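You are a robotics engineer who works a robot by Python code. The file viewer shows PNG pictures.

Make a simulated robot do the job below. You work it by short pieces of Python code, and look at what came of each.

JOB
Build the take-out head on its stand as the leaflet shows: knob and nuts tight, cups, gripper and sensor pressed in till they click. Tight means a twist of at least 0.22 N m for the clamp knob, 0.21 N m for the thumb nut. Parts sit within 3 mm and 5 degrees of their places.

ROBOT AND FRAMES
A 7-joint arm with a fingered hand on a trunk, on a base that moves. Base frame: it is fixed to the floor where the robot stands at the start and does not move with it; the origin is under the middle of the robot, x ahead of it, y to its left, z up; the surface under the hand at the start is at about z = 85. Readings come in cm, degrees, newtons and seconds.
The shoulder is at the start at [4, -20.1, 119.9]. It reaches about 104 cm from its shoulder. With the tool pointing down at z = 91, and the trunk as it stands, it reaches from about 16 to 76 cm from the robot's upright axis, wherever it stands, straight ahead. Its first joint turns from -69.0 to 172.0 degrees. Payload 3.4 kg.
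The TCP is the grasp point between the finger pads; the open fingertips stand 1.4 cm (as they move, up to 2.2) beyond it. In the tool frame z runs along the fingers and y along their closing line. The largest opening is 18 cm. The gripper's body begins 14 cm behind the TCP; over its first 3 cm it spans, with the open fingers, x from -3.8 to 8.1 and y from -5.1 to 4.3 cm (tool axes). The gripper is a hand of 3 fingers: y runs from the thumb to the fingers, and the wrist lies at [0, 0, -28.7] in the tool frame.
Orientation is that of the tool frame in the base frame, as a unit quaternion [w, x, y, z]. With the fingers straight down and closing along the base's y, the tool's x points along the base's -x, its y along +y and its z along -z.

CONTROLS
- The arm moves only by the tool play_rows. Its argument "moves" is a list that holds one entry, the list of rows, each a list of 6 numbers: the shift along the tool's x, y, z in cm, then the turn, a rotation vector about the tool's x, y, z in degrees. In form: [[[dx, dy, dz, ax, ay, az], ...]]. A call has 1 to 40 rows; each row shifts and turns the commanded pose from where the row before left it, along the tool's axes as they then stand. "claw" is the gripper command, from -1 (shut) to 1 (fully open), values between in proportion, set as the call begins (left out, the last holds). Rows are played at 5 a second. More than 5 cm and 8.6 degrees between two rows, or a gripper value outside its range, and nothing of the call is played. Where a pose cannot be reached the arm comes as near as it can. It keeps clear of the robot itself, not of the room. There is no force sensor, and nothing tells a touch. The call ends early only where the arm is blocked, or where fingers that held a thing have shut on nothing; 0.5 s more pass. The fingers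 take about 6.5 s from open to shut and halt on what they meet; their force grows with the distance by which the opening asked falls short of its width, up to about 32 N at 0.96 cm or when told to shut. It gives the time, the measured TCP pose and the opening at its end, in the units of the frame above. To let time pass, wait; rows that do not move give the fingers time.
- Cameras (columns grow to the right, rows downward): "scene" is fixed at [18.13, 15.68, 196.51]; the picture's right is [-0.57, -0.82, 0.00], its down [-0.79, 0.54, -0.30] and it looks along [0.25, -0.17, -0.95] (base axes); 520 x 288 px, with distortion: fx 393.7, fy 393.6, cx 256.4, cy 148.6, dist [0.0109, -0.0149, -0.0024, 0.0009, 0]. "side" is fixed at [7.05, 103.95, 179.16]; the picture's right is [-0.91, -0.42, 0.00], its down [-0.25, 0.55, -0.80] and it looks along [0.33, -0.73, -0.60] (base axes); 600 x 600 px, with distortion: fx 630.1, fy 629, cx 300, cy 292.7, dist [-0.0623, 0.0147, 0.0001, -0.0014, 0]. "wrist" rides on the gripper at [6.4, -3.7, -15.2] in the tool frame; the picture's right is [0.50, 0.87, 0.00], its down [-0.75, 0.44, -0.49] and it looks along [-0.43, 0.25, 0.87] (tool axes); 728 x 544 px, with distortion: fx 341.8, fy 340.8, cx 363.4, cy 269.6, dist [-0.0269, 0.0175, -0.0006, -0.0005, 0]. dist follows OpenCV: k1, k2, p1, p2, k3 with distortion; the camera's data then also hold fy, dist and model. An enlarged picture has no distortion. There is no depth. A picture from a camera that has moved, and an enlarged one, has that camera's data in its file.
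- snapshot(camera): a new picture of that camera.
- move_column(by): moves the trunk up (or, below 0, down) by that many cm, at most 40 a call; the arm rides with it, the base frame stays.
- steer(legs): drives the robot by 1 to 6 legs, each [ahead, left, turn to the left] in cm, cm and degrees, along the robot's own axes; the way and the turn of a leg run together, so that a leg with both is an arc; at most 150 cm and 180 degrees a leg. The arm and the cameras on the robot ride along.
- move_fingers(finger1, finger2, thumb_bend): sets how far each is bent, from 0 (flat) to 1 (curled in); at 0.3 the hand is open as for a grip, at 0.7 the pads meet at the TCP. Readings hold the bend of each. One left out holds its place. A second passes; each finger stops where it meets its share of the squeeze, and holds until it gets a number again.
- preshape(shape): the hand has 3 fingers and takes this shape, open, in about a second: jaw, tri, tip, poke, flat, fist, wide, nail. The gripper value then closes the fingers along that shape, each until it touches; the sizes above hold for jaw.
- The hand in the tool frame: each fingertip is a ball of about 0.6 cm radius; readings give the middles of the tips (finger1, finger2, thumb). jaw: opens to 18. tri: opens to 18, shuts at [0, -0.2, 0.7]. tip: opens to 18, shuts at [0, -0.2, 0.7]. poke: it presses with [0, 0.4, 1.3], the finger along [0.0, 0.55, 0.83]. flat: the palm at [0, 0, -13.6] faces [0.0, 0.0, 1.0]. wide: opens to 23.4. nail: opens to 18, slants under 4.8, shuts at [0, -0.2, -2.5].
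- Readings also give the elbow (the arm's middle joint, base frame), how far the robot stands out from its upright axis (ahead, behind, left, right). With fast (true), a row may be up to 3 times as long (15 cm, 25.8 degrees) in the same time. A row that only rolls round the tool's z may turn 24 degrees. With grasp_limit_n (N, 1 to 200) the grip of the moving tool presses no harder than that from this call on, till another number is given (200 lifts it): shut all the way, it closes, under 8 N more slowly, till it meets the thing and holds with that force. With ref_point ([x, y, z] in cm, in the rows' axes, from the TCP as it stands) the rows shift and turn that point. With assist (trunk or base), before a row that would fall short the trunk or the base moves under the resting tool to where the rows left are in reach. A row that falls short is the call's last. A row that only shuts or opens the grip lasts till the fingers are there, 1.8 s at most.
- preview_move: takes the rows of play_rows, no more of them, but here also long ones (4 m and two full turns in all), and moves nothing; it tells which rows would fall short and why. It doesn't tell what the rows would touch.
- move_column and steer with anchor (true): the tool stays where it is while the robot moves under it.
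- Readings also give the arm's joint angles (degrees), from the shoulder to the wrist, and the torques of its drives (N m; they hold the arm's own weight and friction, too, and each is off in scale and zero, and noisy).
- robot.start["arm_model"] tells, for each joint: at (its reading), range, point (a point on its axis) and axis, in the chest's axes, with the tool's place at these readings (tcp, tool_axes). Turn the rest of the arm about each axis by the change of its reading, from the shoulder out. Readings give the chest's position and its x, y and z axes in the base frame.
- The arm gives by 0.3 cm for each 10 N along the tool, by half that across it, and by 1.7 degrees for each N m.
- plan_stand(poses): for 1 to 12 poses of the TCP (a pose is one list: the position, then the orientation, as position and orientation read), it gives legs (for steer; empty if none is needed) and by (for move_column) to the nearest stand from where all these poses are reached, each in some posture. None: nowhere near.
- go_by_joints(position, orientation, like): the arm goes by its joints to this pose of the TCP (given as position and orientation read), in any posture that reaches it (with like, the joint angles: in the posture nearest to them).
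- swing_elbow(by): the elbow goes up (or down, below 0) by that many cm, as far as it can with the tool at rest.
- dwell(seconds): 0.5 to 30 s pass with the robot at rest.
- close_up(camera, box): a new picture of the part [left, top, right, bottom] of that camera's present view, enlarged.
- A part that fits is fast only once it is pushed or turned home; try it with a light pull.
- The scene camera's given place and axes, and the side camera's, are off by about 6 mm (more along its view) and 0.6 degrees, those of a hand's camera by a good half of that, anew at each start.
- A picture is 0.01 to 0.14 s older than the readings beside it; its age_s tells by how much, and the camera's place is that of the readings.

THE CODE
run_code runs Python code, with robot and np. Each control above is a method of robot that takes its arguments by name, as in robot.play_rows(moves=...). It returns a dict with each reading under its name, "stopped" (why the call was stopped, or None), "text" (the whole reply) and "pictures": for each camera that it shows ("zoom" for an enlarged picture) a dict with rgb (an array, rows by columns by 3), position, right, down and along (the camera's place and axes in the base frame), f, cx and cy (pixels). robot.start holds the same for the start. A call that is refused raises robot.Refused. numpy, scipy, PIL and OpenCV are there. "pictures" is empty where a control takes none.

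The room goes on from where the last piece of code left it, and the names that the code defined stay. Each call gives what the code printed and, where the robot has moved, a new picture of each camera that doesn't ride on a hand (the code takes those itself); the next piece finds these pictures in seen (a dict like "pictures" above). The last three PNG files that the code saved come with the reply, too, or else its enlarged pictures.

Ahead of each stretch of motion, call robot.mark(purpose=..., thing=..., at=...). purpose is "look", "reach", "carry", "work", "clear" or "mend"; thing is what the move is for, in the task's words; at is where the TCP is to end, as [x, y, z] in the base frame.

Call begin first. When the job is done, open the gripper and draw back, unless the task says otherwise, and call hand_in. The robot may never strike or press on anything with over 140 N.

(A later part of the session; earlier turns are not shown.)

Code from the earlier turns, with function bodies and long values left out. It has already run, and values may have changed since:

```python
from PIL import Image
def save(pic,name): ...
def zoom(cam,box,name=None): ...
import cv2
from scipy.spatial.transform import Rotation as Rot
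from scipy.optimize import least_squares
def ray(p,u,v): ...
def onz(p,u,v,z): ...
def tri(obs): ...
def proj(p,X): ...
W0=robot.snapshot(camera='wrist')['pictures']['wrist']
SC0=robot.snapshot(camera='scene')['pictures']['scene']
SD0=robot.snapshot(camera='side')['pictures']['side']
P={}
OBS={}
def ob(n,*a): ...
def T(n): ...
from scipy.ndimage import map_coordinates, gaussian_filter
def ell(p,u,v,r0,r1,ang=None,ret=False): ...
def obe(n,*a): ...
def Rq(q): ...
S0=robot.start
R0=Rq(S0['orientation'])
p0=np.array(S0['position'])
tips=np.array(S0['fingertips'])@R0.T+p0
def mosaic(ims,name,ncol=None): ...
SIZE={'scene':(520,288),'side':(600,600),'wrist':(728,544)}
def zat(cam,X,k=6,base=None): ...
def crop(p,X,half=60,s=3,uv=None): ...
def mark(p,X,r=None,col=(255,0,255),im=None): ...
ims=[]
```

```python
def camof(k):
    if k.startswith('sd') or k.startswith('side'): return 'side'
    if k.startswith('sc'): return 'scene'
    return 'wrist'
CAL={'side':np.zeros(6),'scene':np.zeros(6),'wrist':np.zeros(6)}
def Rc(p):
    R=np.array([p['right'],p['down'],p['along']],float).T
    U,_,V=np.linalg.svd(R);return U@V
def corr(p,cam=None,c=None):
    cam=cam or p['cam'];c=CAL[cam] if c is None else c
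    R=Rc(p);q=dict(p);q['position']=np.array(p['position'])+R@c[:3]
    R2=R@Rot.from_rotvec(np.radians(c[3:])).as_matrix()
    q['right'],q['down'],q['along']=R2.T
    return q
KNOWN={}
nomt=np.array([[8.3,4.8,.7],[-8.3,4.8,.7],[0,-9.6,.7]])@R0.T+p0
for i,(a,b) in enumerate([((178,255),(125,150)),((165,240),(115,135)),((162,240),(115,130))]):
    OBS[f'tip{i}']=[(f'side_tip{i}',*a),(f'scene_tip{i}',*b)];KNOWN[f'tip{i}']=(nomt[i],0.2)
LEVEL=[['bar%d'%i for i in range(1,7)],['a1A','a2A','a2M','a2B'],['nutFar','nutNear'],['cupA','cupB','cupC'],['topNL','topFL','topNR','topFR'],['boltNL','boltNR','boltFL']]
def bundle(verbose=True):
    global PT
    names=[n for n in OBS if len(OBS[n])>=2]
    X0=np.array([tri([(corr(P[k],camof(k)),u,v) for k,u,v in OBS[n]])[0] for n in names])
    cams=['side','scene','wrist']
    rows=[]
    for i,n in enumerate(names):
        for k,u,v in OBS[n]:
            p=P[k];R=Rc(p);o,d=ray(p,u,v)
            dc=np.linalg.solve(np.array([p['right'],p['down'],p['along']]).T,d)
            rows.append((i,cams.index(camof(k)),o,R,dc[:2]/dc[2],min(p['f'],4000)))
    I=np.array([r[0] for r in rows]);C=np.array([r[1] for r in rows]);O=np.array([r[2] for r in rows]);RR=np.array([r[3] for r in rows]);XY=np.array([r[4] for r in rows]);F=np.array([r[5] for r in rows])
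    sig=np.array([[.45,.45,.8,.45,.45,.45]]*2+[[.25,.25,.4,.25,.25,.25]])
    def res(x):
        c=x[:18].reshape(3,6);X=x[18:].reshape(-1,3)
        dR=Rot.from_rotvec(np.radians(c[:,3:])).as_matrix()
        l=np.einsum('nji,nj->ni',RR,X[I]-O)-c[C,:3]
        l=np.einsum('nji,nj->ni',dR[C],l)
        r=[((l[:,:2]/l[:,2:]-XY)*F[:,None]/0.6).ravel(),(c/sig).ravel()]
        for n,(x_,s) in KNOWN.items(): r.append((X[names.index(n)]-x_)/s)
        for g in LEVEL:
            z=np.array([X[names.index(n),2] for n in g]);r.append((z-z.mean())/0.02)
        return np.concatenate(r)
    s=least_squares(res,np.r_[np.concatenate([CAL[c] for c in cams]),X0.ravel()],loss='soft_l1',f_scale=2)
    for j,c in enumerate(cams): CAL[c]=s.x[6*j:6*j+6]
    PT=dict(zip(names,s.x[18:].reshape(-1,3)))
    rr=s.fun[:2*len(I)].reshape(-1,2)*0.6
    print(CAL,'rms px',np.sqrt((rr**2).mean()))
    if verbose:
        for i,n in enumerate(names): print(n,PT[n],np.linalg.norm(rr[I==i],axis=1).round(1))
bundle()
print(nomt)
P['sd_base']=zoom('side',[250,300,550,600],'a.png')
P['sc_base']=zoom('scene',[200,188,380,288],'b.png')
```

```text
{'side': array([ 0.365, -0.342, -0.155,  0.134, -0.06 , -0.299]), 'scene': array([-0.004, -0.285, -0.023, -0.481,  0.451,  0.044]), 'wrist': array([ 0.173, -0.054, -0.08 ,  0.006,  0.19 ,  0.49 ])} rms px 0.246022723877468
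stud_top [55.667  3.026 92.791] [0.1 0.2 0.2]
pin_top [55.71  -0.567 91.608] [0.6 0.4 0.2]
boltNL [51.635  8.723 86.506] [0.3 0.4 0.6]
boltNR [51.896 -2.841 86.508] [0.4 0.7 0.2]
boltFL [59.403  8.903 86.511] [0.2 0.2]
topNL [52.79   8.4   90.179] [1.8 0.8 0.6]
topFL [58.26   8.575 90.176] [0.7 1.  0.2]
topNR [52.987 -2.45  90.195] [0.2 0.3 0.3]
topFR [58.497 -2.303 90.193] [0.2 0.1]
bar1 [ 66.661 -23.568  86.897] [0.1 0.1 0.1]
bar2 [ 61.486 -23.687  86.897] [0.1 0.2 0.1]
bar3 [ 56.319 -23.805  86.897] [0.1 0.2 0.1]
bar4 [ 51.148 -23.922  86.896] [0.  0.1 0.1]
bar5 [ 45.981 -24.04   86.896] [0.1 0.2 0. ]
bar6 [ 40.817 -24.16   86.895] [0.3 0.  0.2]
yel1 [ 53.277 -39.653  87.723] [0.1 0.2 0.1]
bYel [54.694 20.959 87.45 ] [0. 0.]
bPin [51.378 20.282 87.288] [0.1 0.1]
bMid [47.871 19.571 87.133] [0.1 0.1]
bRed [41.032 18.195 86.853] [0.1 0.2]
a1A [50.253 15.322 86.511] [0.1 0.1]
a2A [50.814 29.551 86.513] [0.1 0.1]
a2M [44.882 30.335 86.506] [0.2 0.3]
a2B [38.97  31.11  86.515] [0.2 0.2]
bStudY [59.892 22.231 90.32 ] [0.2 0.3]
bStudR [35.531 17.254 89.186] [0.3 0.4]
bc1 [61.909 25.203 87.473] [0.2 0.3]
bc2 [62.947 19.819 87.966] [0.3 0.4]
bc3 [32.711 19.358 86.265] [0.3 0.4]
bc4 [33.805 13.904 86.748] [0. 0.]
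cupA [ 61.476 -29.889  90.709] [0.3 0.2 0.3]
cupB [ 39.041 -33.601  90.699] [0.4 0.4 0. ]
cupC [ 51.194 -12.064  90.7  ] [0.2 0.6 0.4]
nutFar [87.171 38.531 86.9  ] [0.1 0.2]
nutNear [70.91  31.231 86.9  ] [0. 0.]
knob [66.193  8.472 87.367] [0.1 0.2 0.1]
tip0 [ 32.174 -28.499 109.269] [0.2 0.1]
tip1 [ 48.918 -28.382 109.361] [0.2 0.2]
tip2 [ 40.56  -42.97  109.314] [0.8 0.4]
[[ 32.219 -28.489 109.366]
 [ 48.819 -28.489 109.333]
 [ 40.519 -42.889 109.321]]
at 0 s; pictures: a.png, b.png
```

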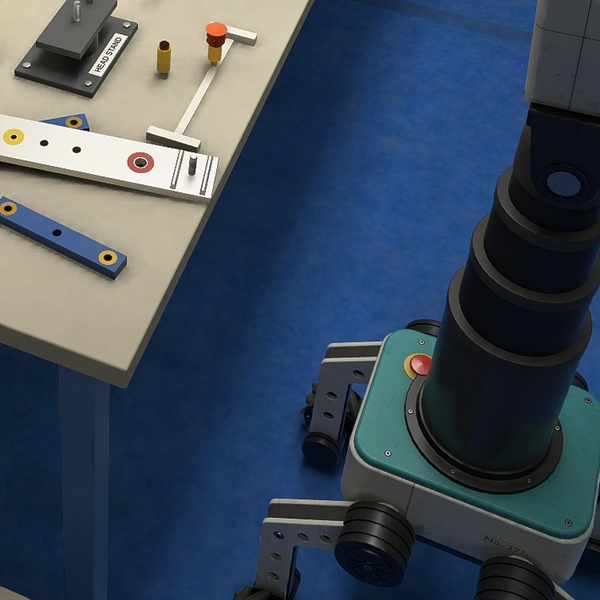

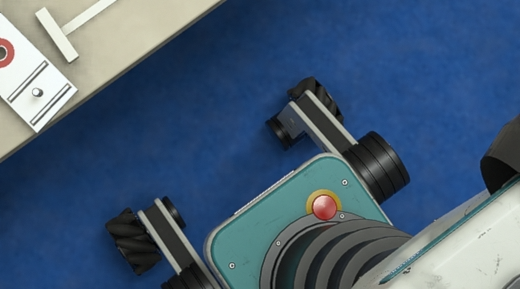

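```python
def C(k): return corr(P[k],camof(k))
def height(p,top,u,v):
    # z of the point vertically under/over 'top' seen at (u,v)
    o,d=ray(p,u,v);t=np.dot(top[:2]-o[:2],d[:2])/np.dot(d[:2],d[:2]);return (o+t*d)[2]
c=C('sd_arm');za=86.51
cs=[onz(c,*uv,za) for uv in [(105,168),(60,217),(484,427),(526,373)]];print(np.array(cs),np.linalg.norm(cs[0]-cs[1]),np.linalg.norm(cs[2]-cs[3]),np.linalg.norm(cs[2]-cs[1]))
print('arm bottom',height(c,cs[1],61,243),height(c,cs[2],483,454))
c=C('sd_beamY');print('beam thick',PT['bc1'][2]-height(c,PT['bc1'],40,270))
print('arm1 corners',onz(c,549,153,za),onz(c,565,201,za),onz(c,105,306,85.3))
c=C('sc_beamY');print('arm1 corners',onz(c,417,168,za),onz(c,403,212,za),onz(c,279,127,za))
c=C('sd_stand');print('plate thick',PT['topNL'][2]-height(c,PT['topNL'],301,371))
c=C('sd_knob');zk=PT['knob'][2]
kc=np.array([onz(c,*uv,zk) for uv in [(251,170),(290,180),(306,205),(289,233),(245,243),(206,234),(191,207),(210,180)]])-PT['knob'];print(np.hypot(kc[:,0],kc[:,1]),np.degrees(np.arctan2(kc[:,1],kc[:,0])))
print('knob side bottom',height(c,kc[4]+PT['knob'],245,274))
c=C('sd_nuts');zn=86.9
nc=np.array([onz(c,*uv,zn) for uv in [(481,299),(554,297),(515,323)]])-PT['nutNear'];print(np.hypot(nc[:,0],nc[:,1]), height(c,nc[2]+PT['nutNear'],518,343))
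SD=corr(SD0,'side');SC=corr(SC0,'scene')
print('table corners',onz(SD,313,489,85.3),onz(SD,48,391,85.3),onz(SC,144,282,85.3),onz(SD,505,94,85.3))
print('rear leg foot',onz(SD,140,500,0))
c=C('sd_base');print('front leg top',onz(c,60,368,82),onz(c,110,385,82))
c=C('sc_base');print('wheels',onz(c,105,225,5),onz(c,130,210,5),onz(c,140,272,5),onz(c,305,78,5))
def qof(R):
    q=Rot.from_matrix(R).as_quat();return [q[3],q[0],q[1],q[2]]
def Rdown(yaw): return Rot.from_euler('z',yaw,degrees=True).as_matrix()@np.diag([-1.,1,-1])
for yaw in [0,60,120,180,-60,-120]:
    r=robot.plan_stand(poses=[[87.2,38.5,87.6]+qof(Rdown(yaw))]);print(yaw,r['text'])
r=robot.plan_stand(poses=[[87.2,38.5,87.6]+qof(Rdown(0)),[87.2,38.5,95]+qof(Rdown(0)),[39,-33.6,88]+qof(Rdown(0)),[61,-30,88]+qof(Rdown(0)),[45,30,87]+qof(Rdown(0)),[42,-2,88]+qof(Rdown(0))]);print(r['text'])
```

```text
[[52.088 28.255 86.51 ]
 [52.365 30.57  86.51 ]
 [37.61  32.491 86.51 ]
 [37.321 30.186 86.51 ]] 2.3311740361409803 2.323318177713862 14.879260090010439
arm bottom 85.37833195367037 85.3380534308919
beam thick 0.8612317455756937
arm1 corners [49.771 13.51  86.51 ] [48.343 15.328 86.51 ] [60.031 24.639 85.3  ]
arm1 corners [49.813 13.491 86.51 ] [48.303 15.254 86.51 ] [55.519 18.064 86.51 ]
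plate thick 0.9540596320266985
[1.999 1.984 2.002 2.077 1.951 1.978 1.958 2.031] [ -63.837 -108.144 -152.61   161.864  116.473   73.129   25.716  -20.456]
knob side bottom 85.98665509439326
[1.488 1.555 1.477] 85.72858124643638
table corners [32.563 41.434 85.3  ] [91.872 42.882 85.3  ] [32.562 41.292 85.3  ] [  37.94  -180.029   85.3  ]
rear leg foot [106.039  13.336   0.   ]
front leg top [39.093 41.532 82.   ] [34.094 41.245 82.   ]
wheels [24.648 20.976  5.   ] [24.285 16.337  5.   ] [15.477 20.37   5.   ] [ 25.259 -19.867   5.   ]
0 legs: [[22.5, 22.5, 0.0], [0.0, 0.0, 30.0]]
by: 0.0
60 legs: [[22.5, 22.5, 0.0], [0.0, 0.0, 30.0]]
by: 0.0
120 legs: [[22.5, 22.5, 0.0], [0.0, 0.0, 30.0]]
by: 0.0
180 legs: [[22.5, 22.5, 0.0], [0.0, 0.0, 30.0]]
by: 0.0
-60 legs: [[22.5, 22.5, 0.0], [0.0, 0.0, 30.0]]
by: 0.0
-120 legs: [[22.5, 22.5, 0.0], [0.0, 0.0, 30.0]]
by: 0.0
legs: [[15.0, 30.0, 0.0], [0.0, 0.0, 15.0]]
by: -20.0
at 0 s; pictures: scene, side
```

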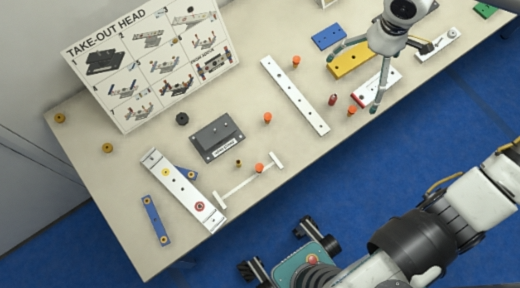

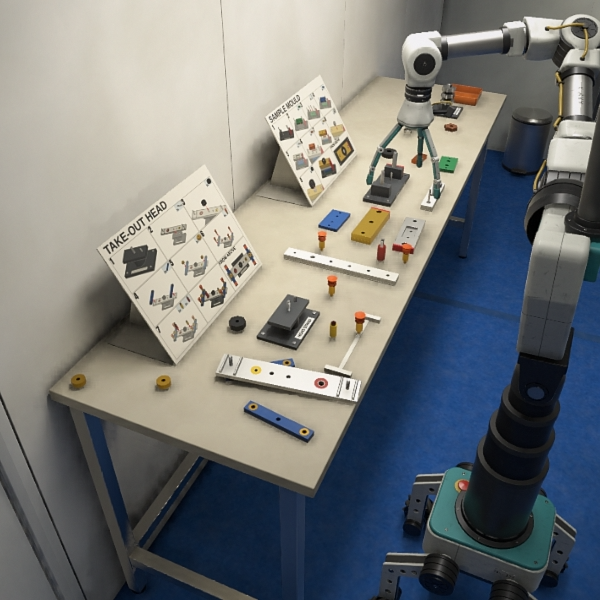

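```python
ST=dict(robot.start)
CMD=[np.array(ST['position'],float),Rq(ST['orientation'])]
def rows_for(poses,start=None):
    p,R=start or CMD;rows=[]
    for q,Q in poses:
        rows.append(list(map(float,np.r_[R.T@(q-p),np.degrees(Rot.from_matrix(R.T@Q).as_rotvec())])));p,R=np.array(q,float),Q
    return rows
def prev(poses,start=None):
    r=robot.preview_move(moves=[rows_for([(np.array(p,float),R) for p,R in poses],start)]);return r['text']
for x in [74,77,79,82,86,90]:
    print(x,prev([([x,-20,88],Rdown(0))]))
AM=robot.start['arm_model']
def fk(q):
    pts=[np.array(a,float) for a in AM['point']]+[np.array(AM['tcp'],float)];ax=[np.array(a,float)/np.linalg.norm(a) for a in AM['axis']];Rt=np.array(AM['tool_axes']).T
    for i in range(7):
        M=Rot.from_rotvec(ax[i]*np.radians(q[i]-AM['at'][i])).as_matrix()
        for j in range(i+1,8): pts[j]=pts[i]+M@(pts[j]-pts[i])
        for j in range(i+1,7): ax[j]=M@ax[j]
        Rt=M@Rt
    return pts,ax,Rt
print(np.array(AM['tool_axes']))
zoom('wrist',[480,0,728,330],'a.png')
zoom('side',[0,250,200,450],'b.png')
```

```text
74 would fall short: row 1 (row 1: joint 1, 2 at its end (1 is at the shoulder); short by 8.7 cm and 0.0 degrees; another posture of the arm reaches the last pose; with assist the robot looks for a place from which the rows are in reach)
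fingertips at the last pose, as now bent (base frame): [[65.7, -15.2, 87.4], [82.3, -15.2, 87.4], [74.0, -29.6, 87.4]]
77 would fall short: row 1 (row 1: joint 1, 2 at its end (1 is at the shoulder); short by 11.2 cm and 0.0 degrees; another posture of the arm reaches the last pose; with assist the robot looks for a place from which the rows are in reach)
fingertips at the last pose, as now bent (base frame): [[68.7, -15.2, 87.4], [85.3, -15.2, 87.4], [77.0, -29.6, 87.4]]
79 would fall short: row 1 (row 1: joint 1, 2 at its end (1 is at the shoulder); short by 13.0 cm and 0.0 degrees; another posture of the arm reaches the last pose; with assist the robot looks for a place from which the rows are in reach)
fingertips at the last pose, as now bent (base frame): [[70.7, -15.2, 87.4], [87.3, -15.2, 87.4], [79.0, -29.6, 87.4]]
82 would fall short: row 1 (row 1: joint 1, 2 at its end (1 is at the shoulder); short by 15.8 cm and 0.0 degrees; the last pose is in reach with the trunk moved by -10.0 cm; with assist the robot looks for a place from which the rows are in reach)
fingertips at the last pose, as now bent (base frame): [[73.7, -15.2, 87.4], [90.3, -15.2, 87.4], [82.0, -29.6, 87.5]]
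86 would fall short: row 1 (row 1: joint 1, 2 at its end (1 is at the shoulder); short by 19.5 cm and 0.0 degrees; the last pose is in reach with the trunk moved by -20.0 cm; with assist the robot looks for a place from which the rows are in reach)
fingertips at the last pose, as now bent (base frame): [[77.7, -15.2, 87.4], [94.3, -15.2, 87.4], [86.0, -29.6, 87.5]]
90 would fall short: row 1 (row 1: joint 1, 2 at its end (1 is at the shoulder); short by 23.3 cm and 0.0 degrees; no clear posture reaches the last pose from here; it does with the base 10.0 cm ahead and 0.0 to the left and the trunk moved by -30.0; with assist the robot looks for a place from which the rows are in reach)
fingertips at the last pose, as now bent (base frame): [[81.7, -15.2, 87.4], [98.3, -15.2, 87.5], [90.0, -29.6, 87.5]]
[[-0.998  0.002 -0.07 ]
 [ 0.002  1.    -0.009]
 [ 0.07  -0.01  -0.998]]
at 0 s; pictures: scene, side, a.png, b.png
```

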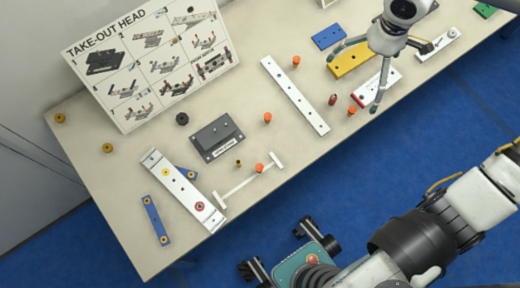

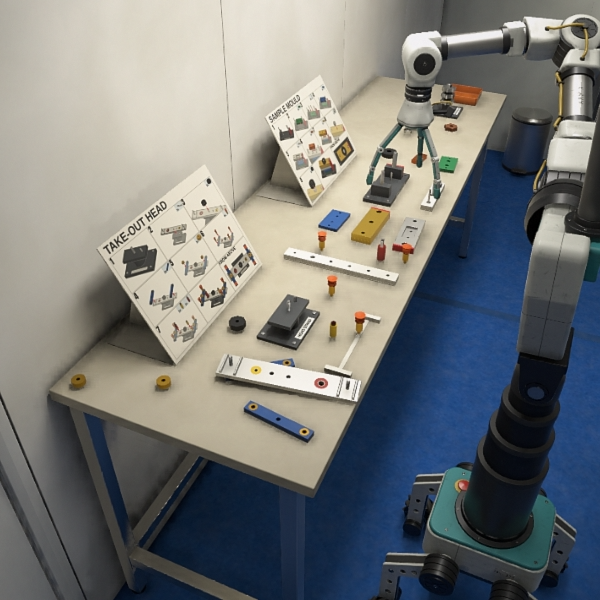

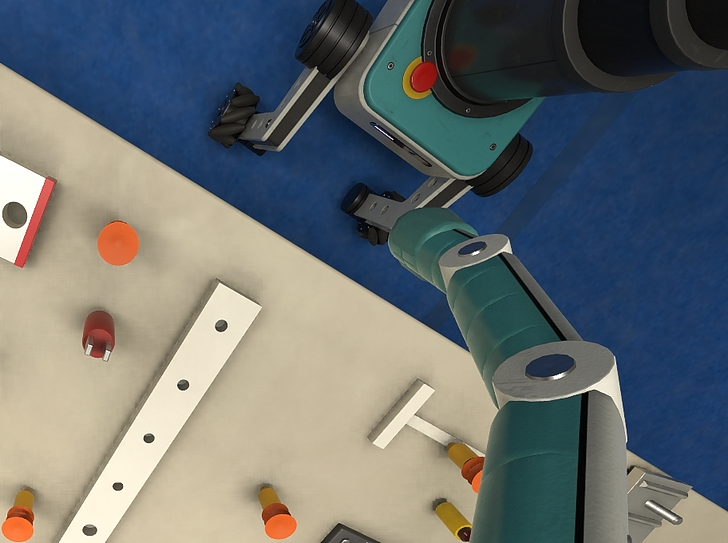

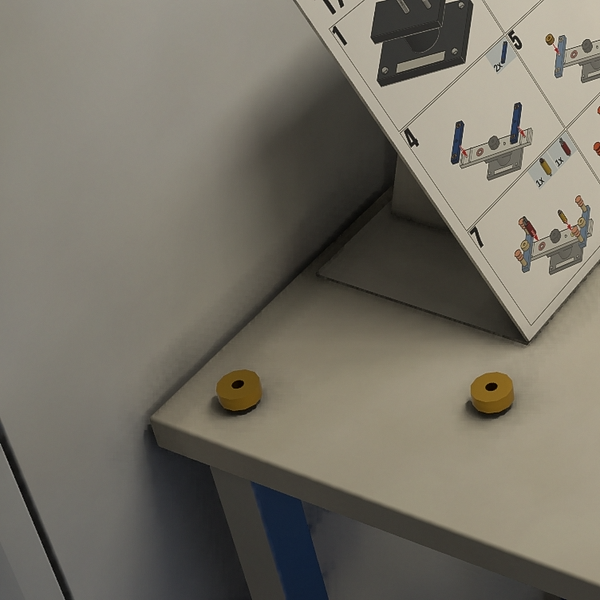

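```python
P['sd_seam']=zoom('side',[170,90,290,210],'a.png')
P['w_seam']=zoom('wrist',[120,380,340,544],'b.png')
P['sc_wall']=zoom('scene',[0,130,200,288],'c.png')
for n,a,b in [('LL',(177,364),(125,134)),('UL',(96,249),(60,52)),('UR',(205,165),None),('LR',(263,265),(239,63))]:
    if b: print(n,tri([(SD,*a),(SC,*b)]))
```

```text
LL (array([71.956, 24.956, 85.739]), [0.099, 0.099])
UL (array([ 87.162,  25.526, 111.368]), [0.018, 0.018])
LR (array([ 72.457, -16.184,  85.849]), [0.094, 0.094])
at 0 s; pictures: a.png, b.png, c.png
```

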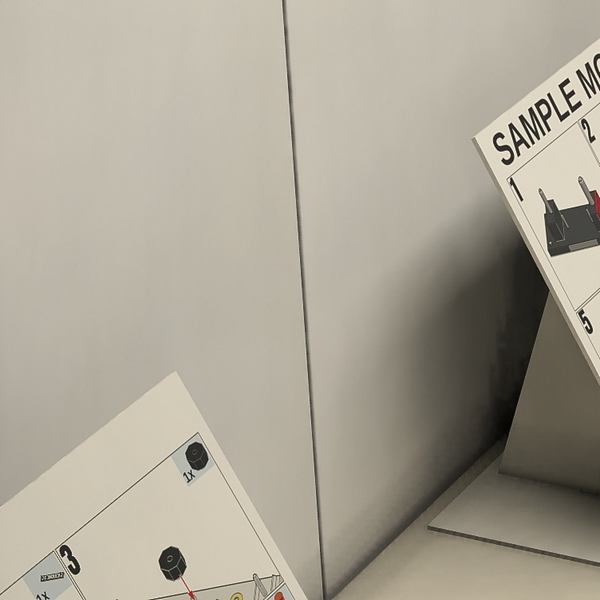

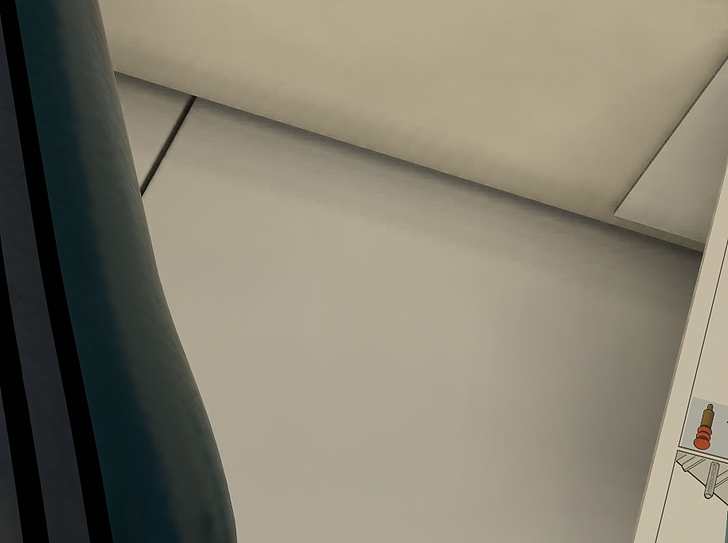

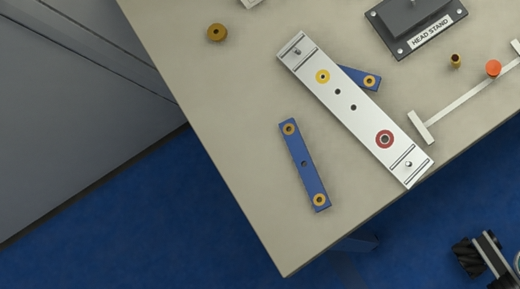

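```python
def vline(obs):
    A=[];b=[]
    for p,u,v in obs:
        o,d=ray(p,u,v);n=np.array([-d[1],d[0]]);n/=np.linalg.norm(n);A.append(n);b.append(n@o[:2])
    return np.linalg.lstsq(np.array(A),np.array(b),rcond=None)[0]
print('seam',vline([(C('sd_seam'),284,0),(C('sd_seam'),323,590),(C('w_seam'),194,97),(C('w_seam'),143,193)]))
print('floor line',onz(C('sc_wall'),0,250,0),onz(C('sc_wall'),190,127,0))
print('table back edge',onz(C('w_seam'),194,96,85.3),onz(C('w_seam'),700,251,85.3),onz(C('sc_nuts'),38,51,85.3),onz(C('sc_nuts'),118,0,85.3))
# wrist sizes
for nm,u0,u1,v,z in [('wrist',402,441,55,138.7),('ring',404,431,92,131),('palm',396.5,433.3,119,124.5)]:
    X=np.array([40.5,-33.3,z]);d=np.dot(X-SD['position'],SD['along']);print(nm,(u1-u0)*d/630,proj(SD,X))
P['sd_wr']=zoom('side',[370,15,500,145],'a.png')
P['sc_wr']=zoom('scene',[320,0,470,85],'b.png')
X=np.array([[40.52,-33.29,110.04+h] for h in (14,20,28.7,33)])
Image.fromarray(mark(C('sd_wr'),X,5)).save('a.png');Image.fromarray(mark(C('sc_wr'),X,5)).save('b.png')
```

```text
seam [ 94.356 -39.777]
floor line [ 91.293 118.543   0.   ] [92.112 62.644 -0.   ]
table back edge [ 93.871 -39.817  85.3  ] [93.126 -9.806 85.3  ] [91.765 42.52  85.3  ] [92.061 37.298 85.3  ]
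wrist 8.374602852239285 [422.248  59.527]
ring 5.996430892097695 [418.4    94.091]
palm 8.401446342682764 [415.3   121.698]
at 0 s; pictures: a.png, b.png
```

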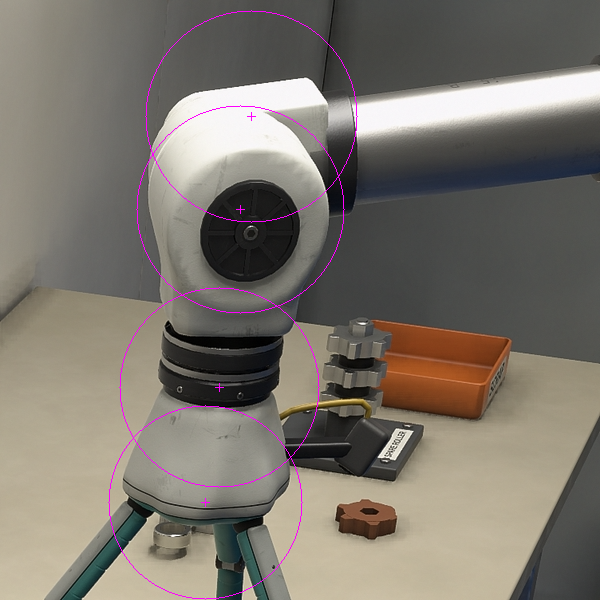

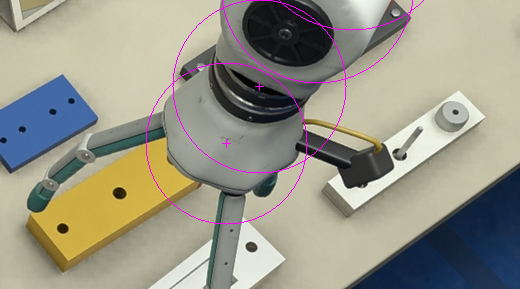

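```python
RNG=np.array(AM['range'])
AXs=np.array([np.array(a)/np.linalg.norm(a) for a in AM['axis']]);PTs=np.array(AM['point']);AT=np.array(AM['at']);TC=np.array(AM['tcp']);RT0=np.array(AM['tool_axes']).T
U_,_,V_=np.linalg.svd(RT0);RT0=U_@V_
def rotm(a,t):
    K=np.array([[0,-a[2],a[1]],[a[2],0,-a[0]],[-a[1],a[0],0]]);return np.eye(3)+np.sin(t)*K+(1-np.cos(t))*K@K
def fk2(q):
    R=np.eye(3);t=np.zeros(3);ax=[];pt=[]
    for i in range(7):
        ax.append(R@AXs[i]);pt.append(R@PTs[i]+t)
        M=rotm(AXs[i],np.radians(q[i]-AT[i]));t=t+R@(PTs[i]-M@PTs[i]);R=R@M
    return R@TC+t,R@RT0,np.array(ax),np.array(pt)
CH0=np.array(S0['chest position']);CR0=np.array(S0['chest axes']).T
p_,R_,_,pt_=fk2(AT);print(CH0+CR0@p_,CR0@R_,CH0+CR0@pt_[3])
def chest(x,y,h,dz=0):
    Z=Rot.from_euler('z',h,degrees=True).as_matrix();return np.array([x,y,dz])+Z@CH0,Z@CR0
def ik(p,R,q,ch,it=60,k=0.25):
    pc=ch[1].T@(np.array(p)-ch[0]);Rc_=ch[1].T@R;q=np.array(q,float)
    for i in range(it):
        pp,RR,ax,pt=fk2(q)
        e=np.r_[(pc-pp)/30,Rot.from_matrix(Rc_@RR.T).as_rotvec()]
        J=np.r_[np.cross(ax,pp-pt).T/30,ax.T]
        Ji=J.T@np.linalg.inv(J@J.T+1e-3*np.eye(6))
        g=np.exp(-(q-RNG[:,0])/12).clip(0,3)-np.exp(-(RNG[:,1]-q)/12).clip(0,3);g[6]=0
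        dq=Ji@e+(np.eye(7)-Ji@J)@g*(k if i<it-8 else 0)
        dq*=min(1,0.2/max(1e-9,np.abs(dq).max()));q+=np.degrees(dq)
    m=np.minimum(q-RNG[:,0],RNG[:,1]-q)[:6]
    return q,np.linalg.norm(e[:3])*30,m.min(),int(m.argmin())+1,ch[0]+ch[1]@pt[3]
tilt=Rot.from_euler('y',-5,degrees=True).as_matrix()
TG={'beam':([48,19.5,88],None),'stand':([55.7,3,93],None),'knob':([66,8.5,88],None),'arm2':([45,30,87],None),'nutN':([71,31,88],None),'nutF':([87.1,38.5,87.6],tilt),'cupA':([61.5,-30,88],None),'cupB':([39,-33.6,88],None),'cupD':([41,-2,88],None),'sR':([56,-9.5,96],None),'sL':([61,15.5,96],None)}
print(tilt@Rdown(0)[:,2])
for st in [(0,0,0),(14.5,38,0),(0,28,45),(0,20,60),(-1.6,14,90),(4,12,60)]:
    ch=chest(*st);print(st)
    for n,(p,tl) in TG.items():
        q,e,m,j,el=ik(p,(tl if tl is not None else np.eye(3))@Rdown(0),AT,ch)
        print('   ',n,q[:6].round(0),'err',round(e,1),'margin',round(m),j,el.round(0))
```

```text
[ 40.315 -32.788 110.265] [[-1.     0.002  0.001]
 [ 0.001  1.    -0.004]
 [-0.001 -0.004 -1.   ]] [  9.897 -51.367 141.828]
[ 0.087  0.    -0.996]
(0, 0, 0)
    beam [-69. 186.  61.  75. -63.  67.] err 0.0 margin -39 2 [ 41. -13. 129.]
    stand [-68. 164.  64.  81. -68.  74.] err 0.0 margin -17 2 [ 40. -28. 131.]
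    knob [-73. 182.  49.  48. -51.  71.] err 0.0 margin -35 2 [ 42. -16. 126.]
    arm2 [-69. 203.  57.  60. -54.  66.] err 0.0 margin -56 2 [ 37.  -3. 128.]
    nutN [-90. 217. -91.  10.  90.  82.] err 6.9 margin -70 2 [ 34.   4. 118.]
    nutF [-92. 216. -92.  10.  89.  71.] err 20.1 margin -69 2 [ 35.   3. 117.]
    cupA [-58. 140.  33.  77. -57.  62.] err 0.0 margin 7 2 [ 32. -44. 132.]
    cupB [-28. 113.  14. 119. -81.  64.] err 0.0 margin 25 4 [ 15. -55. 132.]
    cupD [-64. 154.  59. 112. -78.  64.] err 0.0 margin -7 2 [ 38. -34. 132.]
    sR [-59. 150.  56.  89. -65.  73.] err 0.0 margin -3 2 [ 36. -37. 134.]
    sL [-68. 186.  59.  51. -55.  78.] err 0.0 margin -39 2 [ 41. -13. 130.]
(14.5, 38, 0)
    beam [-46. 130.  37. 132. -84.  59.] err 0.0 margin 12 4 [ 40. -10. 135.]
    stand [-23. 114.  15. 114. -75.  70.] err 0.0 margin 30 4 [ 28. -17. 133.]
    knob [-48. 130.  30.  99. -68.  59.] err 0.0 margin 17 2 [ 41. -10. 134.]
    arm2 [-60. 147.  54. 133. -87.  60.] err 0.0 margin 0 2 [ 50.  -1. 133.]
    nutN [-66. 154.  54.  86. -68.  66.] err 0.0 margin -7 2 [ 53.   3. 130.]
    nutF [-74. 177.  46.  44. -51.  67.] err 0.0 margin -30 2 [ 57.  18. 126.]
    cupA [-36. 110.   6.  61. -57.  68.] err 0.0 margin 30 1 [ 30. -18. 128.]
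    cupB [ 49. 115. -75.  84. -68.  66.] err 0.0 margin 32 2 [ 10. -18. 130.]
    cupD [ 36. 113. -52. 132. -86.  64.] err 0.0 margin 12 4 [ 13. -18. 132.]
    sR [  1. 108.  -6. 102. -74.  78.] err 0.0 margin 37 6 [ 22. -19. 131.]
    sL [-42. 130.  40. 110. -68.  69.] err 0.0 margin 17 2 [ 39. -10. 136.]
(0, 28, 45)
    beam [ 31. 112. -47. 130. -85.  64.] err 0.0 margin 14 4 [ 40. -12. 132.]
    stand [ 60. 126. -74. 113. -76.  72.] err 0.0 margin 21 2 [ 29. -18. 132.]
    knob [ 34. 111. -55.  96. -73.  66.] err 0.0 margin 36 2 [ 40. -12. 130.]
    arm2 [-24. 111.  10. 130. -87.  64.] err 0.0 margin 14 4 [ 49.  -2. 131.]
    nutN [-41. 120.  15.  83. -62.  62.] err 0.0 margin 25 1 [ 52.   5. 132.]
    nutF [-67. 143.   9.  40. -24.  63.] err 0.0 margin -1 1 [ 55.  22. 127.]
    cupA [  67.  123. -101.   61.  -59.   70.] err 0.0 margin 24 2 [ 29. -19. 128.]
    cupB [  44.  144. -125.   91.  -25.   42.] err 0.0 margin 3 2 [ 20. -15. 141.]
    cupD [ 58. 146. -93. 131. -81.  53.] err 0.0 margin 1 2 [ 17. -18. 138.]
    sR [ 70. 134. -80. 101. -75.  80.] err 0.0 margin 13 2 [ 22. -20. 130.]
    sL [ 34. 113. -41. 107. -73.  76.] err 0.0 margin 34 2 [ 40. -12. 132.]
(0, 20, 60)
    beam [ 43. 119. -62. 133. -85.  62.] err 0.0 margin 11 4 [ 45. -12. 133.]
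    stand [ 74. 138. -83. 119. -80.  77.] err 0.0 margin 9 2 [ 31. -22. 129.]
    knob [ 50. 121. -76. 102. -72.  62.] err 0.0 margin 26 2 [ 43. -14. 132.]
    arm2 [ -2. 107. -12. 131. -88.  66.] err 0.0 margin 13 4 [ 54.  -2. 130.]
    nutN [-20. 107.   1.  85. -71.  68.] err 0.0 margin 40 2 [ 55.   1. 129.]
    nutF [-59. 131.   2.  45. -27.  61.] err 0.0 margin 7 1 [ 57.  19. 128.]
    cupA [  65.  140. -113.   73.  -52.   61.] err 0.0 margin 7 2 [ 30. -22. 132.]
    cupB [  33.  146. -146.  107.   16.   31.] err 0.0 margin 1 3 [ 31. -13. 146.]
    cupD [  27.  154. -106.  139.  -60.   18.] err 0.0 margin -7 2 [ 30.  -9. 150.]
    sR [ 86. 149. -84. 108. -83.  90.] err 0.0 margin -2 2 [ 24. -25. 125.]
    sL [ 53. 121. -61. 111. -74.  76.] err 0.0 margin 26 2 [ 43. -14. 132.]
(-1.6, 14, 90)
    beam [ 47. 150. -96. 133. -76.  42.] err 0.0 margin -3 2 [ 41.  -4. 143.]
    stand [  20.  156. -125.  125.   -1.   26.] err 0.0 margin -9 2 [ 36.   7. 152.]
    knob [  43.  145. -112.  102.  -41.   40.] err 0.0 margin 2 2 [ 43.  -2. 142.]
    arm2 [ 56. 132. -82. 133. -86.  58.] err 0.0 margin 11 4 [ 49.  -0. 134.]
    nutN [ 52. 123. -85.  87. -64.  62.] err 0.0 margin 24 2 [ 53.   5. 132.]
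    nutF [ 37. 100. -65.  43. -64.  72.] err 0.0 margin 41 4 [ 57.  17. 124.]
    cupA [  63.  157. -149.   67.  -19.   54.] err 0.0 margin -10 2 [ 35. -13. 135.]
    cupB [ 133.  187.  -32.   87. -144.  126.] err 0.0 margin -40 2 [ 16. -14.  98.]
    cupD [  31.  165. -147.  140.  -17.    9.] err 0.0 margin -18 2 [ 30.  -1. 151.]
    sR [ 108.  176.  -70.  102. -101.  113.] err 0.0 margin -29 2 [ 24. -19. 111.]
    sL [ 87. 150. -84. 109. -84.  91.] err 0.0 margin -3 2 [ 40. -14. 124.]
(4, 12, 60)
    beam [ 13. 109. -26. 134. -87.  66.] err 0.0 margin 10 4 [ 56. -12. 131.]
    stand [ 69. 131. -77. 128. -81.  76.] err 0.0 margin 16 2 [ 40. -28. 130.]
    knob [ 42. 117. -64. 109. -76.  63.] err 0.0 margin 30 2 [ 50. -19. 132.]
    arm2 [-37. 120.  23. 127. -84.  60.] err 0.0 margin 17 4 [ 60.   3. 133.]
    nutN [-36. 117.  12.  87. -65.  63.] err 0.0 margin 30 2 [ 60.   1. 132.]
    nutF [-62. 136.   8.  46. -30.  62.] err 0.0 margin 4 1 [ 60.  16. 129.]
    cupA [  49.  144. -113.   94.  -44.   46.] err 0.0 margin 3 2 [ 34. -26. 140.]
    cupB [  25.  150. -144.  127.   29.   20.] err 0.0 margin -3 2 [ 34. -17. 149.]
    cupD [ 45. 150. -91. 149. -90.  41.] err 0.0 margin -5 4 [ 32. -24. 144.]
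    sR [ 88. 147. -82. 121. -83.  92.] err 0.0 margin 0 2 [ 29. -33. 123.]
    sL [ 39. 115. -44. 116. -74.  76.] err 0.0 margin 28 4 [ 51. -18. 133.]
at 0 s; pictures: none, as the robot has not moved
```

```python
import time
def bestq(p,R,ch,q0=None):
    # max-min joint margin along the self-motion (posture A)
    pc=ch[1].T@(np.array(p)-ch[0]);zc=(ch[1].T@R)[:,2]
    def f(q):
        pp,RR,ax,pt=fk2(np.r_[q,0])
        m=np.minimum(q-RNG[:6,0],RNG[:6,1]-q)
        return np.r_[(pp-pc)*3,(RR[:,2]-zc)*100,np.exp(-m/10).clip(0,50)]
    q=ik(p,R,AT,ch,25)[0][:6] if q0 is None else q0
    s=least_squares(f,q,max_nfev=40);q=s.x;m=np.minimum(q-RNG[:6,0],RNG[:6,1]-q)
    return q,np.linalg.norm(s.fun[:3])/3,m.min(),m.argmin()+1
def legclear(x,y,h):
    Z=Rot.from_euler('z',h,degrees=True).as_matrix()[:2,:2]
    L=(np.array([[34,36.3],[34,41.4],[39.2,36.3]])-[x,y])@Z
    d=np.maximum(np.abs(L)-[25.6,23.7],0);return np.linalg.norm(d,axis=1).min()
t=time.time()
for st in [(-2,26,45,0),(-2,26,45,6),(-1,22,50,5),(-3,30,50,0)]:
    ch=chest(*st);print(st,'leg',legclear(*st[:3]))
    for n in ['beam','stand','nutF','cupB','cupD','sR']:
        p,tl=TG[n]
        q,e,m,j=bestq(p,(tl if tl is not None else np.eye(3))@Rdown(0),ch)
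        print('   ',n,q.round(0),'err',round(e,1),'margin',round(m),j)
print(time.time()-t)
P['sd_grip']=zat('side',[44,-31,88]);P['sc_grip']=zat('scene',[44,-31,88]);P['w_grip']=zat('wrist',[42.5,-32,88],5,W0)
save(P['sd_grip'],'a.png');save(P['sc_grip'],'b.png');save(P['w_grip'],'c.png')
```

```text
(-2, 26, 45, 0) leg 7.139043968937145
    beam [ 32. 106. -43. 126. -87.  71.] err 0.0 margin 18 4
    stand [ 71. 120. -76. 110. -82.  81.] err 0.0 margin 27 2
    nutF [-72. 149.  -7.  31.  -2.  66.] err 0.2 margin -6 1
    cupB [ -10.  127. -119.  107.   56.   45.] err 0.0 margin 20 2
    cupD [ 69. 142. -91. 130. -85.  65.] err 0.0 margin 5 2
    sR [ 81. 129. -80. 100. -82.  88.] err 0.0 margin 18 2
(-2, 26, 45, 6) leg 7.139043968937145
    beam [ 16. 104. -37. 124. -92.  62.] err 0.0 margin 20 4
    stand [ 61. 118. -79. 110. -82.  68.] err 0.0 margin 29 2
    nutF [-77. 152. -14.  33.  10.  60.] err 0.4 margin -11 1
    cupB [  17.  127. -126.  103.   34.   30.] err 0.0 margin 20 2
    cupD [ 41. 134. -92. 128. -84.  36.] err 0.0 margin 13 2
    sR [ 81. 128. -89. 100. -84.  80.] err 0.0 margin 19 2
(-1, 22, 50, 5) leg 7.852001875630258
    beam [ 19. 106. -40. 127. -92.  62.] err 0.0 margin 17 4
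    stand [ 77. 122. -87. 115. -87.  76.] err 0.0 margin 25 2
    nutF [-74. 148. -11.  36.   4.  59.] err 0.2 margin -8 1
    cupB [ -11.  121. -120.  114.   71.   43.] err 0.0 margin 26 2
    cupD [ 35. 138. -92. 134. -84.  30.] err 0.0 margin 9 2
    sR [ 86. 134. -89. 106. -86.  84.] err 0.0 margin 13 2
(-3, 30, 50, 0) leg 3.067303098797542
    beam [ 70. 115. -80. 126. -89.  75.] err 0.0 margin 18 4
    stand [ 83. 129. -84. 106. -84.  86.] err 0.0 margin 18 2
    nutF [-65. 140.  -9.  39.  -6.  62.] err 0.0 margin 1 1
    cupB [  12.  125. -138.   94.   45.   47.] err 0.0 margin 9 3
    cupD [  24.  148. -102.  129.  -41.   22.] err 0.0 margin -1 2
    sR [ 88. 135. -83.  93. -86.  93.] err 0.0 margin 12 2
1.3344440460205078
at 0 s; pictures: a.png, b.png, c.png
```

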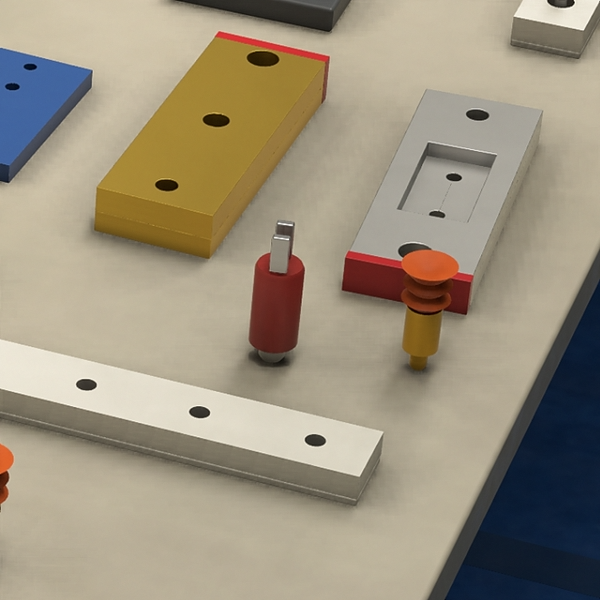

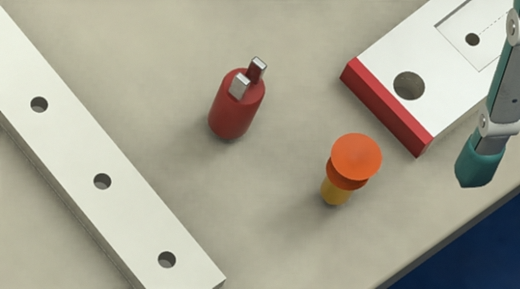

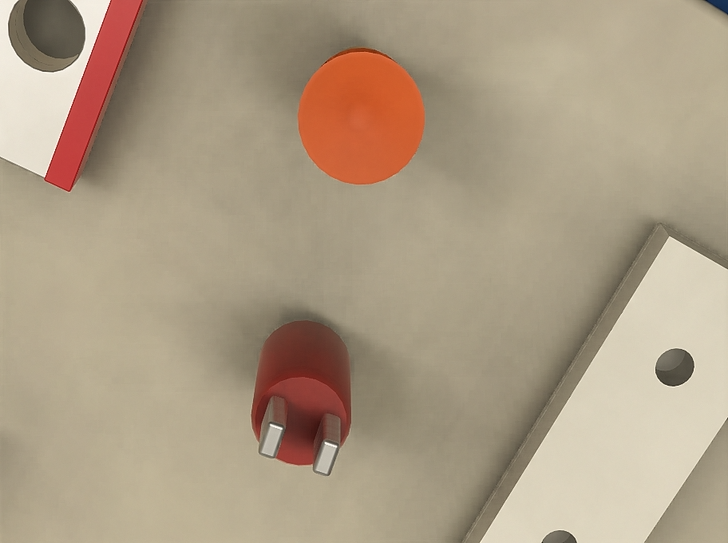

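```python
P['sc_cups']=zat('scene',[44,1,88])
ob('jawL',('sd_grip',280,237),('sc_grip',241.5,80),('w_grip',325,458.5))
ob('jawR',('sd_grip',285.5,223.5),('sc_grip',259,63),('w_grip',271,440.5))
ob('cupD',('sd_cups',413,374.5))
ob('sens',('sd_cups',213,428))
def rectify(p,O,ex,ey,w,h,s):
    xs,ys=np.meshgrid(np.arange(int(w*s))/s,np.arange(int(h*s))/s)
    X=O+xs.reshape(-1,1)*ex+ys.reshape(-1,1)*ey;uv=proj(p,X).astype(np.float32)
    return cv2.remap(p['rgb'],uv[:,0].reshape(xs.shape),uv[:,1].reshape(xs.shape),cv2.INTER_CUBIC)
LL=np.array([71.956,24.956,85.739]);UL=np.array([87.162,25.526,111.368]);LR=np.array([72.9,-16.184,85.8])
ex=(LR-LL)/np.linalg.norm(LR-LL);ey=(LL-UL)/np.linalg.norm(LL-UL)
z=corr(zat('side',UL+ex*28+ey*25))
Image.fromarray(rectify(z,UL+ex*14+ey*20,ex,ey,27.5,10,45)).save('a.png')
z=corr(zat('side',UL+ex*14+ey*19))
Image.fromarray(rectify(z,UL+ex*0+ey*11,ex,ey,28,19,38)).save('b.png')
save(P['sc_cups'],'c.png')
```

```text
at 0 s; pictures: a.png, b.png, c.png
```

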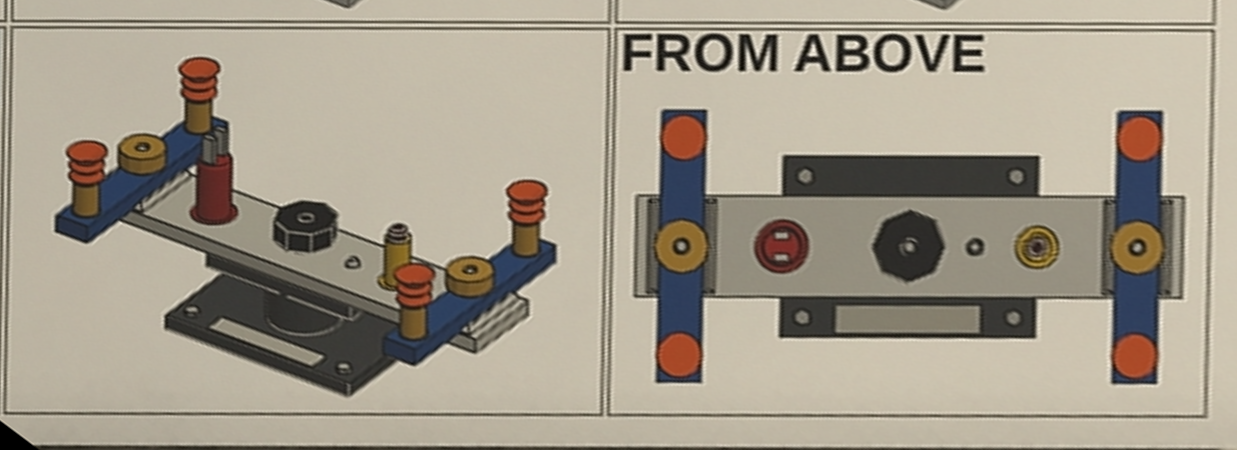

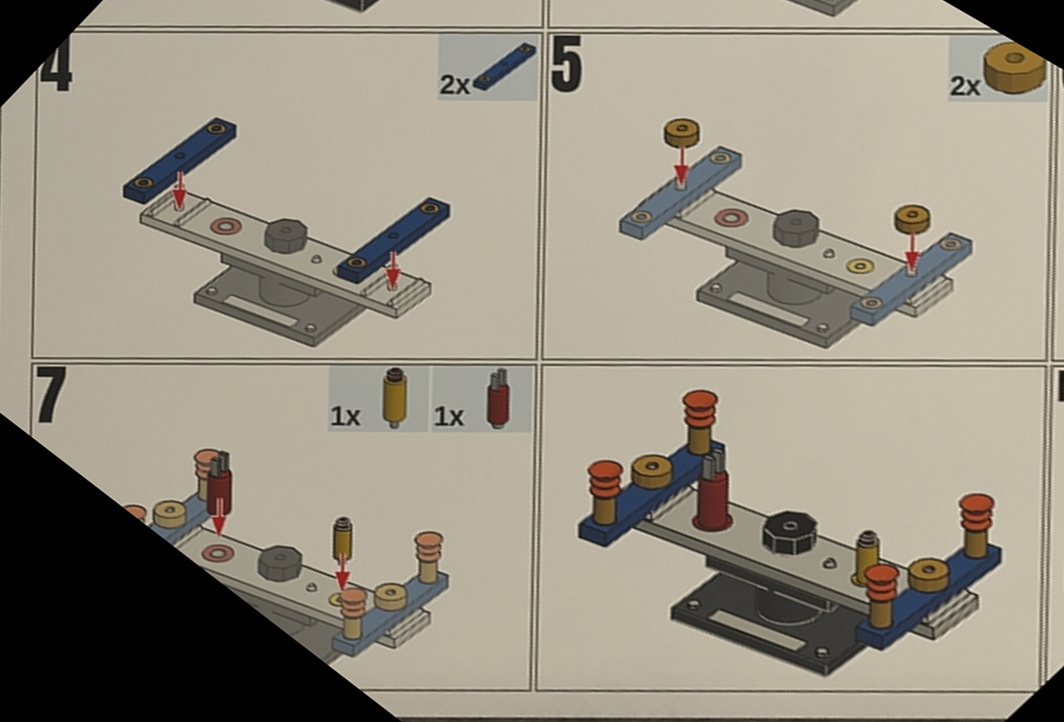

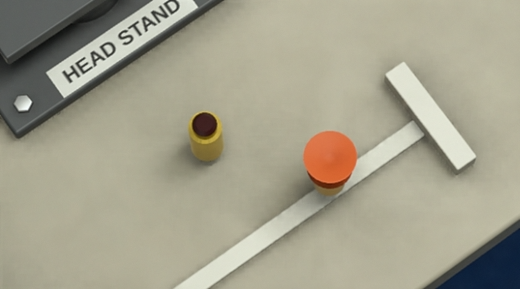

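```python
ob('cupD',('sc_cups',330,157));ob('sens',('sc_cups',205,123))
bundle(False)
for n in ['jawL','jawR','cupD','sens','cupC']: print(n,PT[n])
d=PT['jawL']-PT['jawR'];print('jaw dir',np.degrees(np.arctan2(d[1],d[0])))
def circ(c,r,ax=(0,0,1),n=72):
    ax=np.array(ax,float);ax/=np.linalg.norm(ax);e1=np.cross(ax,[0.3,1,0.1]);e1/=np.linalg.norm(e1);e2=np.cross(ax,e1)
    a=np.linspace(0,2*np.pi,n,endpoint=False);return np.array(c)+r*(np.outer(np.cos(a),e1)+np.outer(np.sin(a),e2))
def dots(p,X,im=None,col=(0,255,255)):
    im=p['rgb'].copy() if im is None else im
    for u,v in np.atleast_2d(proj(p,X)):
        if 0<=u<im.shape[1]-1 and 0<=v<im.shape[0]-1: im[int(round(v)),int(round(u))]=col
    return im
PROF={'cup':[(0,1.1),(0.85,1.0),(1.55,1.0),(2.0,.7),(4.2,.7),(5.1,.36),(5.4,.25)],'sens':[(0,.35),(0.2,.55),(.8,.7),(4.0,.7),(4.8,.28)],'grip':[(1.4,.95),(5.2,1.0),(6.1,.55)]}
def drawprof(p,top,kind,ax=(0,0,1),im=None):
    for h,r in PROF[kind]: im=dots(p,circ(np.array(top)-h*np.array(ax),r,ax),im)
    return im
gtop=(PT['jawL']+PT['jawR'])/2
ims=[]
for k,top,kind in [('sd_cups',PT['cupC'],'cup'),('sd_cups',PT['cupD'],'cup'),('sd_cups',PT['sens'],'sens'),('sd_grip',gtop,'grip')]:
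    c=crop(C(k),top-[0,0,2.5],100,4);ims.append(drawprof(c,top,kind)[:,200:600])
mosaic(ims,'a.png')
```

```text
{'side': array([ 0.362, -0.329, -0.155,  0.138, -0.059, -0.308]), 'scene': array([-0.005, -0.29 , -0.02 , -0.484,  0.452,  0.037]), 'wrist': array([ 0.174, -0.075, -0.084, -0.014,  0.183,  0.486])} rms px 0.25820634295176637
jawL [ 45.119 -31.026  91.957]
jawR [ 45.306 -32.201  91.992]
cupD [40.038 -1.324 90.922]
sens [44.919  2.423 89.952]
cupC [ 51.194 -12.067  90.695]
jaw dir 99.05316061281786
at 0 s; pictures: a.png
```

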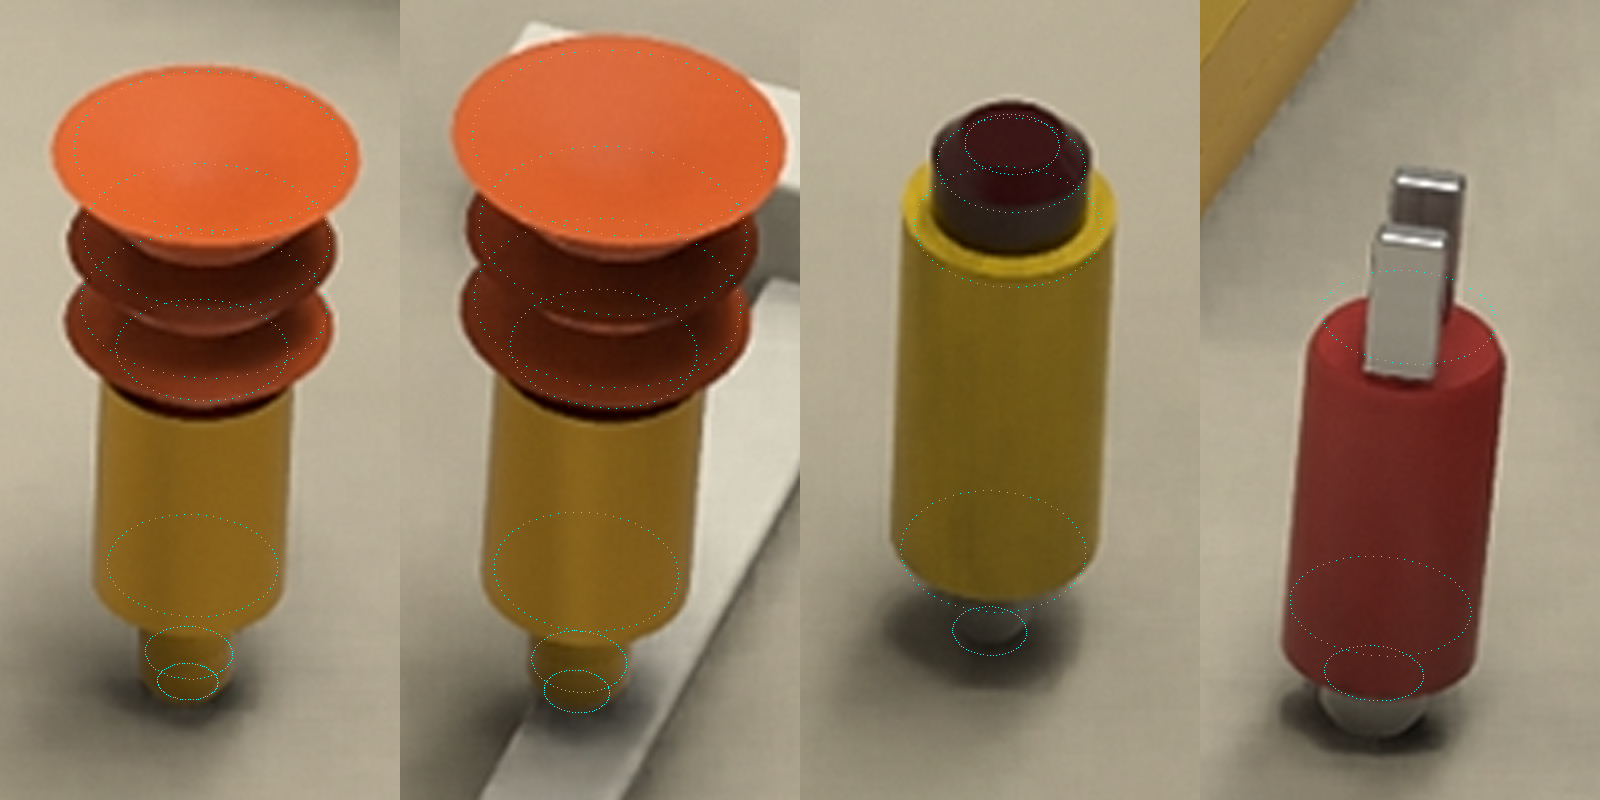

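```python
PROF={'cup':[(0,1.25),(0.85,1.1),(1.7,1.1),(2.2,.8),(4.3,.8),(5.15,.4),(5.4,.25)],'sens':[(0,.35),(0.2,.6),(.65,.8),(3.75,.8),(4.65,.22)],'grip':[(1.7,1.1),(5.6,1.1),(6.3,.6),(6.65,.45)]}
LOG=[]
def upd(r,show=True):
    global ST,POS,ROT
    ST=r;POS=np.array(r['position'],float);ROT=Rq(r['orientation'])
    LOG.append({k:v for k,v in r.items() if k not in('pictures','text')})
    if show: print('t',r['time'],'pos',POS,'yaw %.2f'%yawof(ROT),'zax',ROT[:,2],'w',r['width'],'stop',r['stopped'],'\n   q',r['joint angles'],'tau',r['joint torques'],'\n   tips',r['fingertips'],r['bend'])
    return r
def yawof(R): return np.degrees(np.arctan2(-R[0,1],R[1,1]))
robot.mark(purpose='reach',thing='beam',at=[48,19.5,88.5])
r=upd(robot.steer(legs=[[7.0,25.5,35]]));print(r['text'])
W=robot.snapshot(camera='wrist')['pictures']['wrist'];save(W,'a.png')
```

```text
t 2.7 pos [ 51.26  22.44 109.85] yaw 35.38 zax [-0.003  0.003 -1.   ] w 18.0 stop None 
   q [-3.4, 124.6, 14.1, 110.9, -56.2, 82.6, 115.3] tau [10.26, 14.6, 7.25, -3.15, 0.87, 0.05, -0.07] 
   tips [[8.22, 4.81, 0.71], [-8.28, 4.84, 0.68], [0.12, -9.63, 0.7]] [0.3, 0.3, 0.3]
time: 2.7
position: [51.26, 22.44, 109.85]
orientation: [-0.001, -0.304, 0.953, 0.002]
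width: 18.0
shape: jaw
bend: [0.3, 0.3, 0.3]
fingertips: [[8.22, 4.81, 0.71], [-8.28, 4.84, 0.68], [0.12, -9.63, 0.7]]
joint angles: [-3.4, 124.6, 14.1, 110.9, -56.2, 82.6, 115.3]
joint torques: [10.26, 14.6, 7.25, -3.15, 0.87, 0.05, -0.07]
elbow: [36.76, -10.11, 141.96]
trunk travel left (down, up): [-30.6, 23.6]
robot x, y, heading: [-1.15, 26.19, 35.6]
stands out: [49.8, 28.6, 26.9, 60.6]
chest position: [1.1, 26.74, 119.94]
chest axes: [[0.8106, 0.5816, -0.0686], [-0.5826, 0.8127, 0.0052], [0.0588, 0.0358, 0.9976]]
at 3 s; pictures: scene, side, a.png
```

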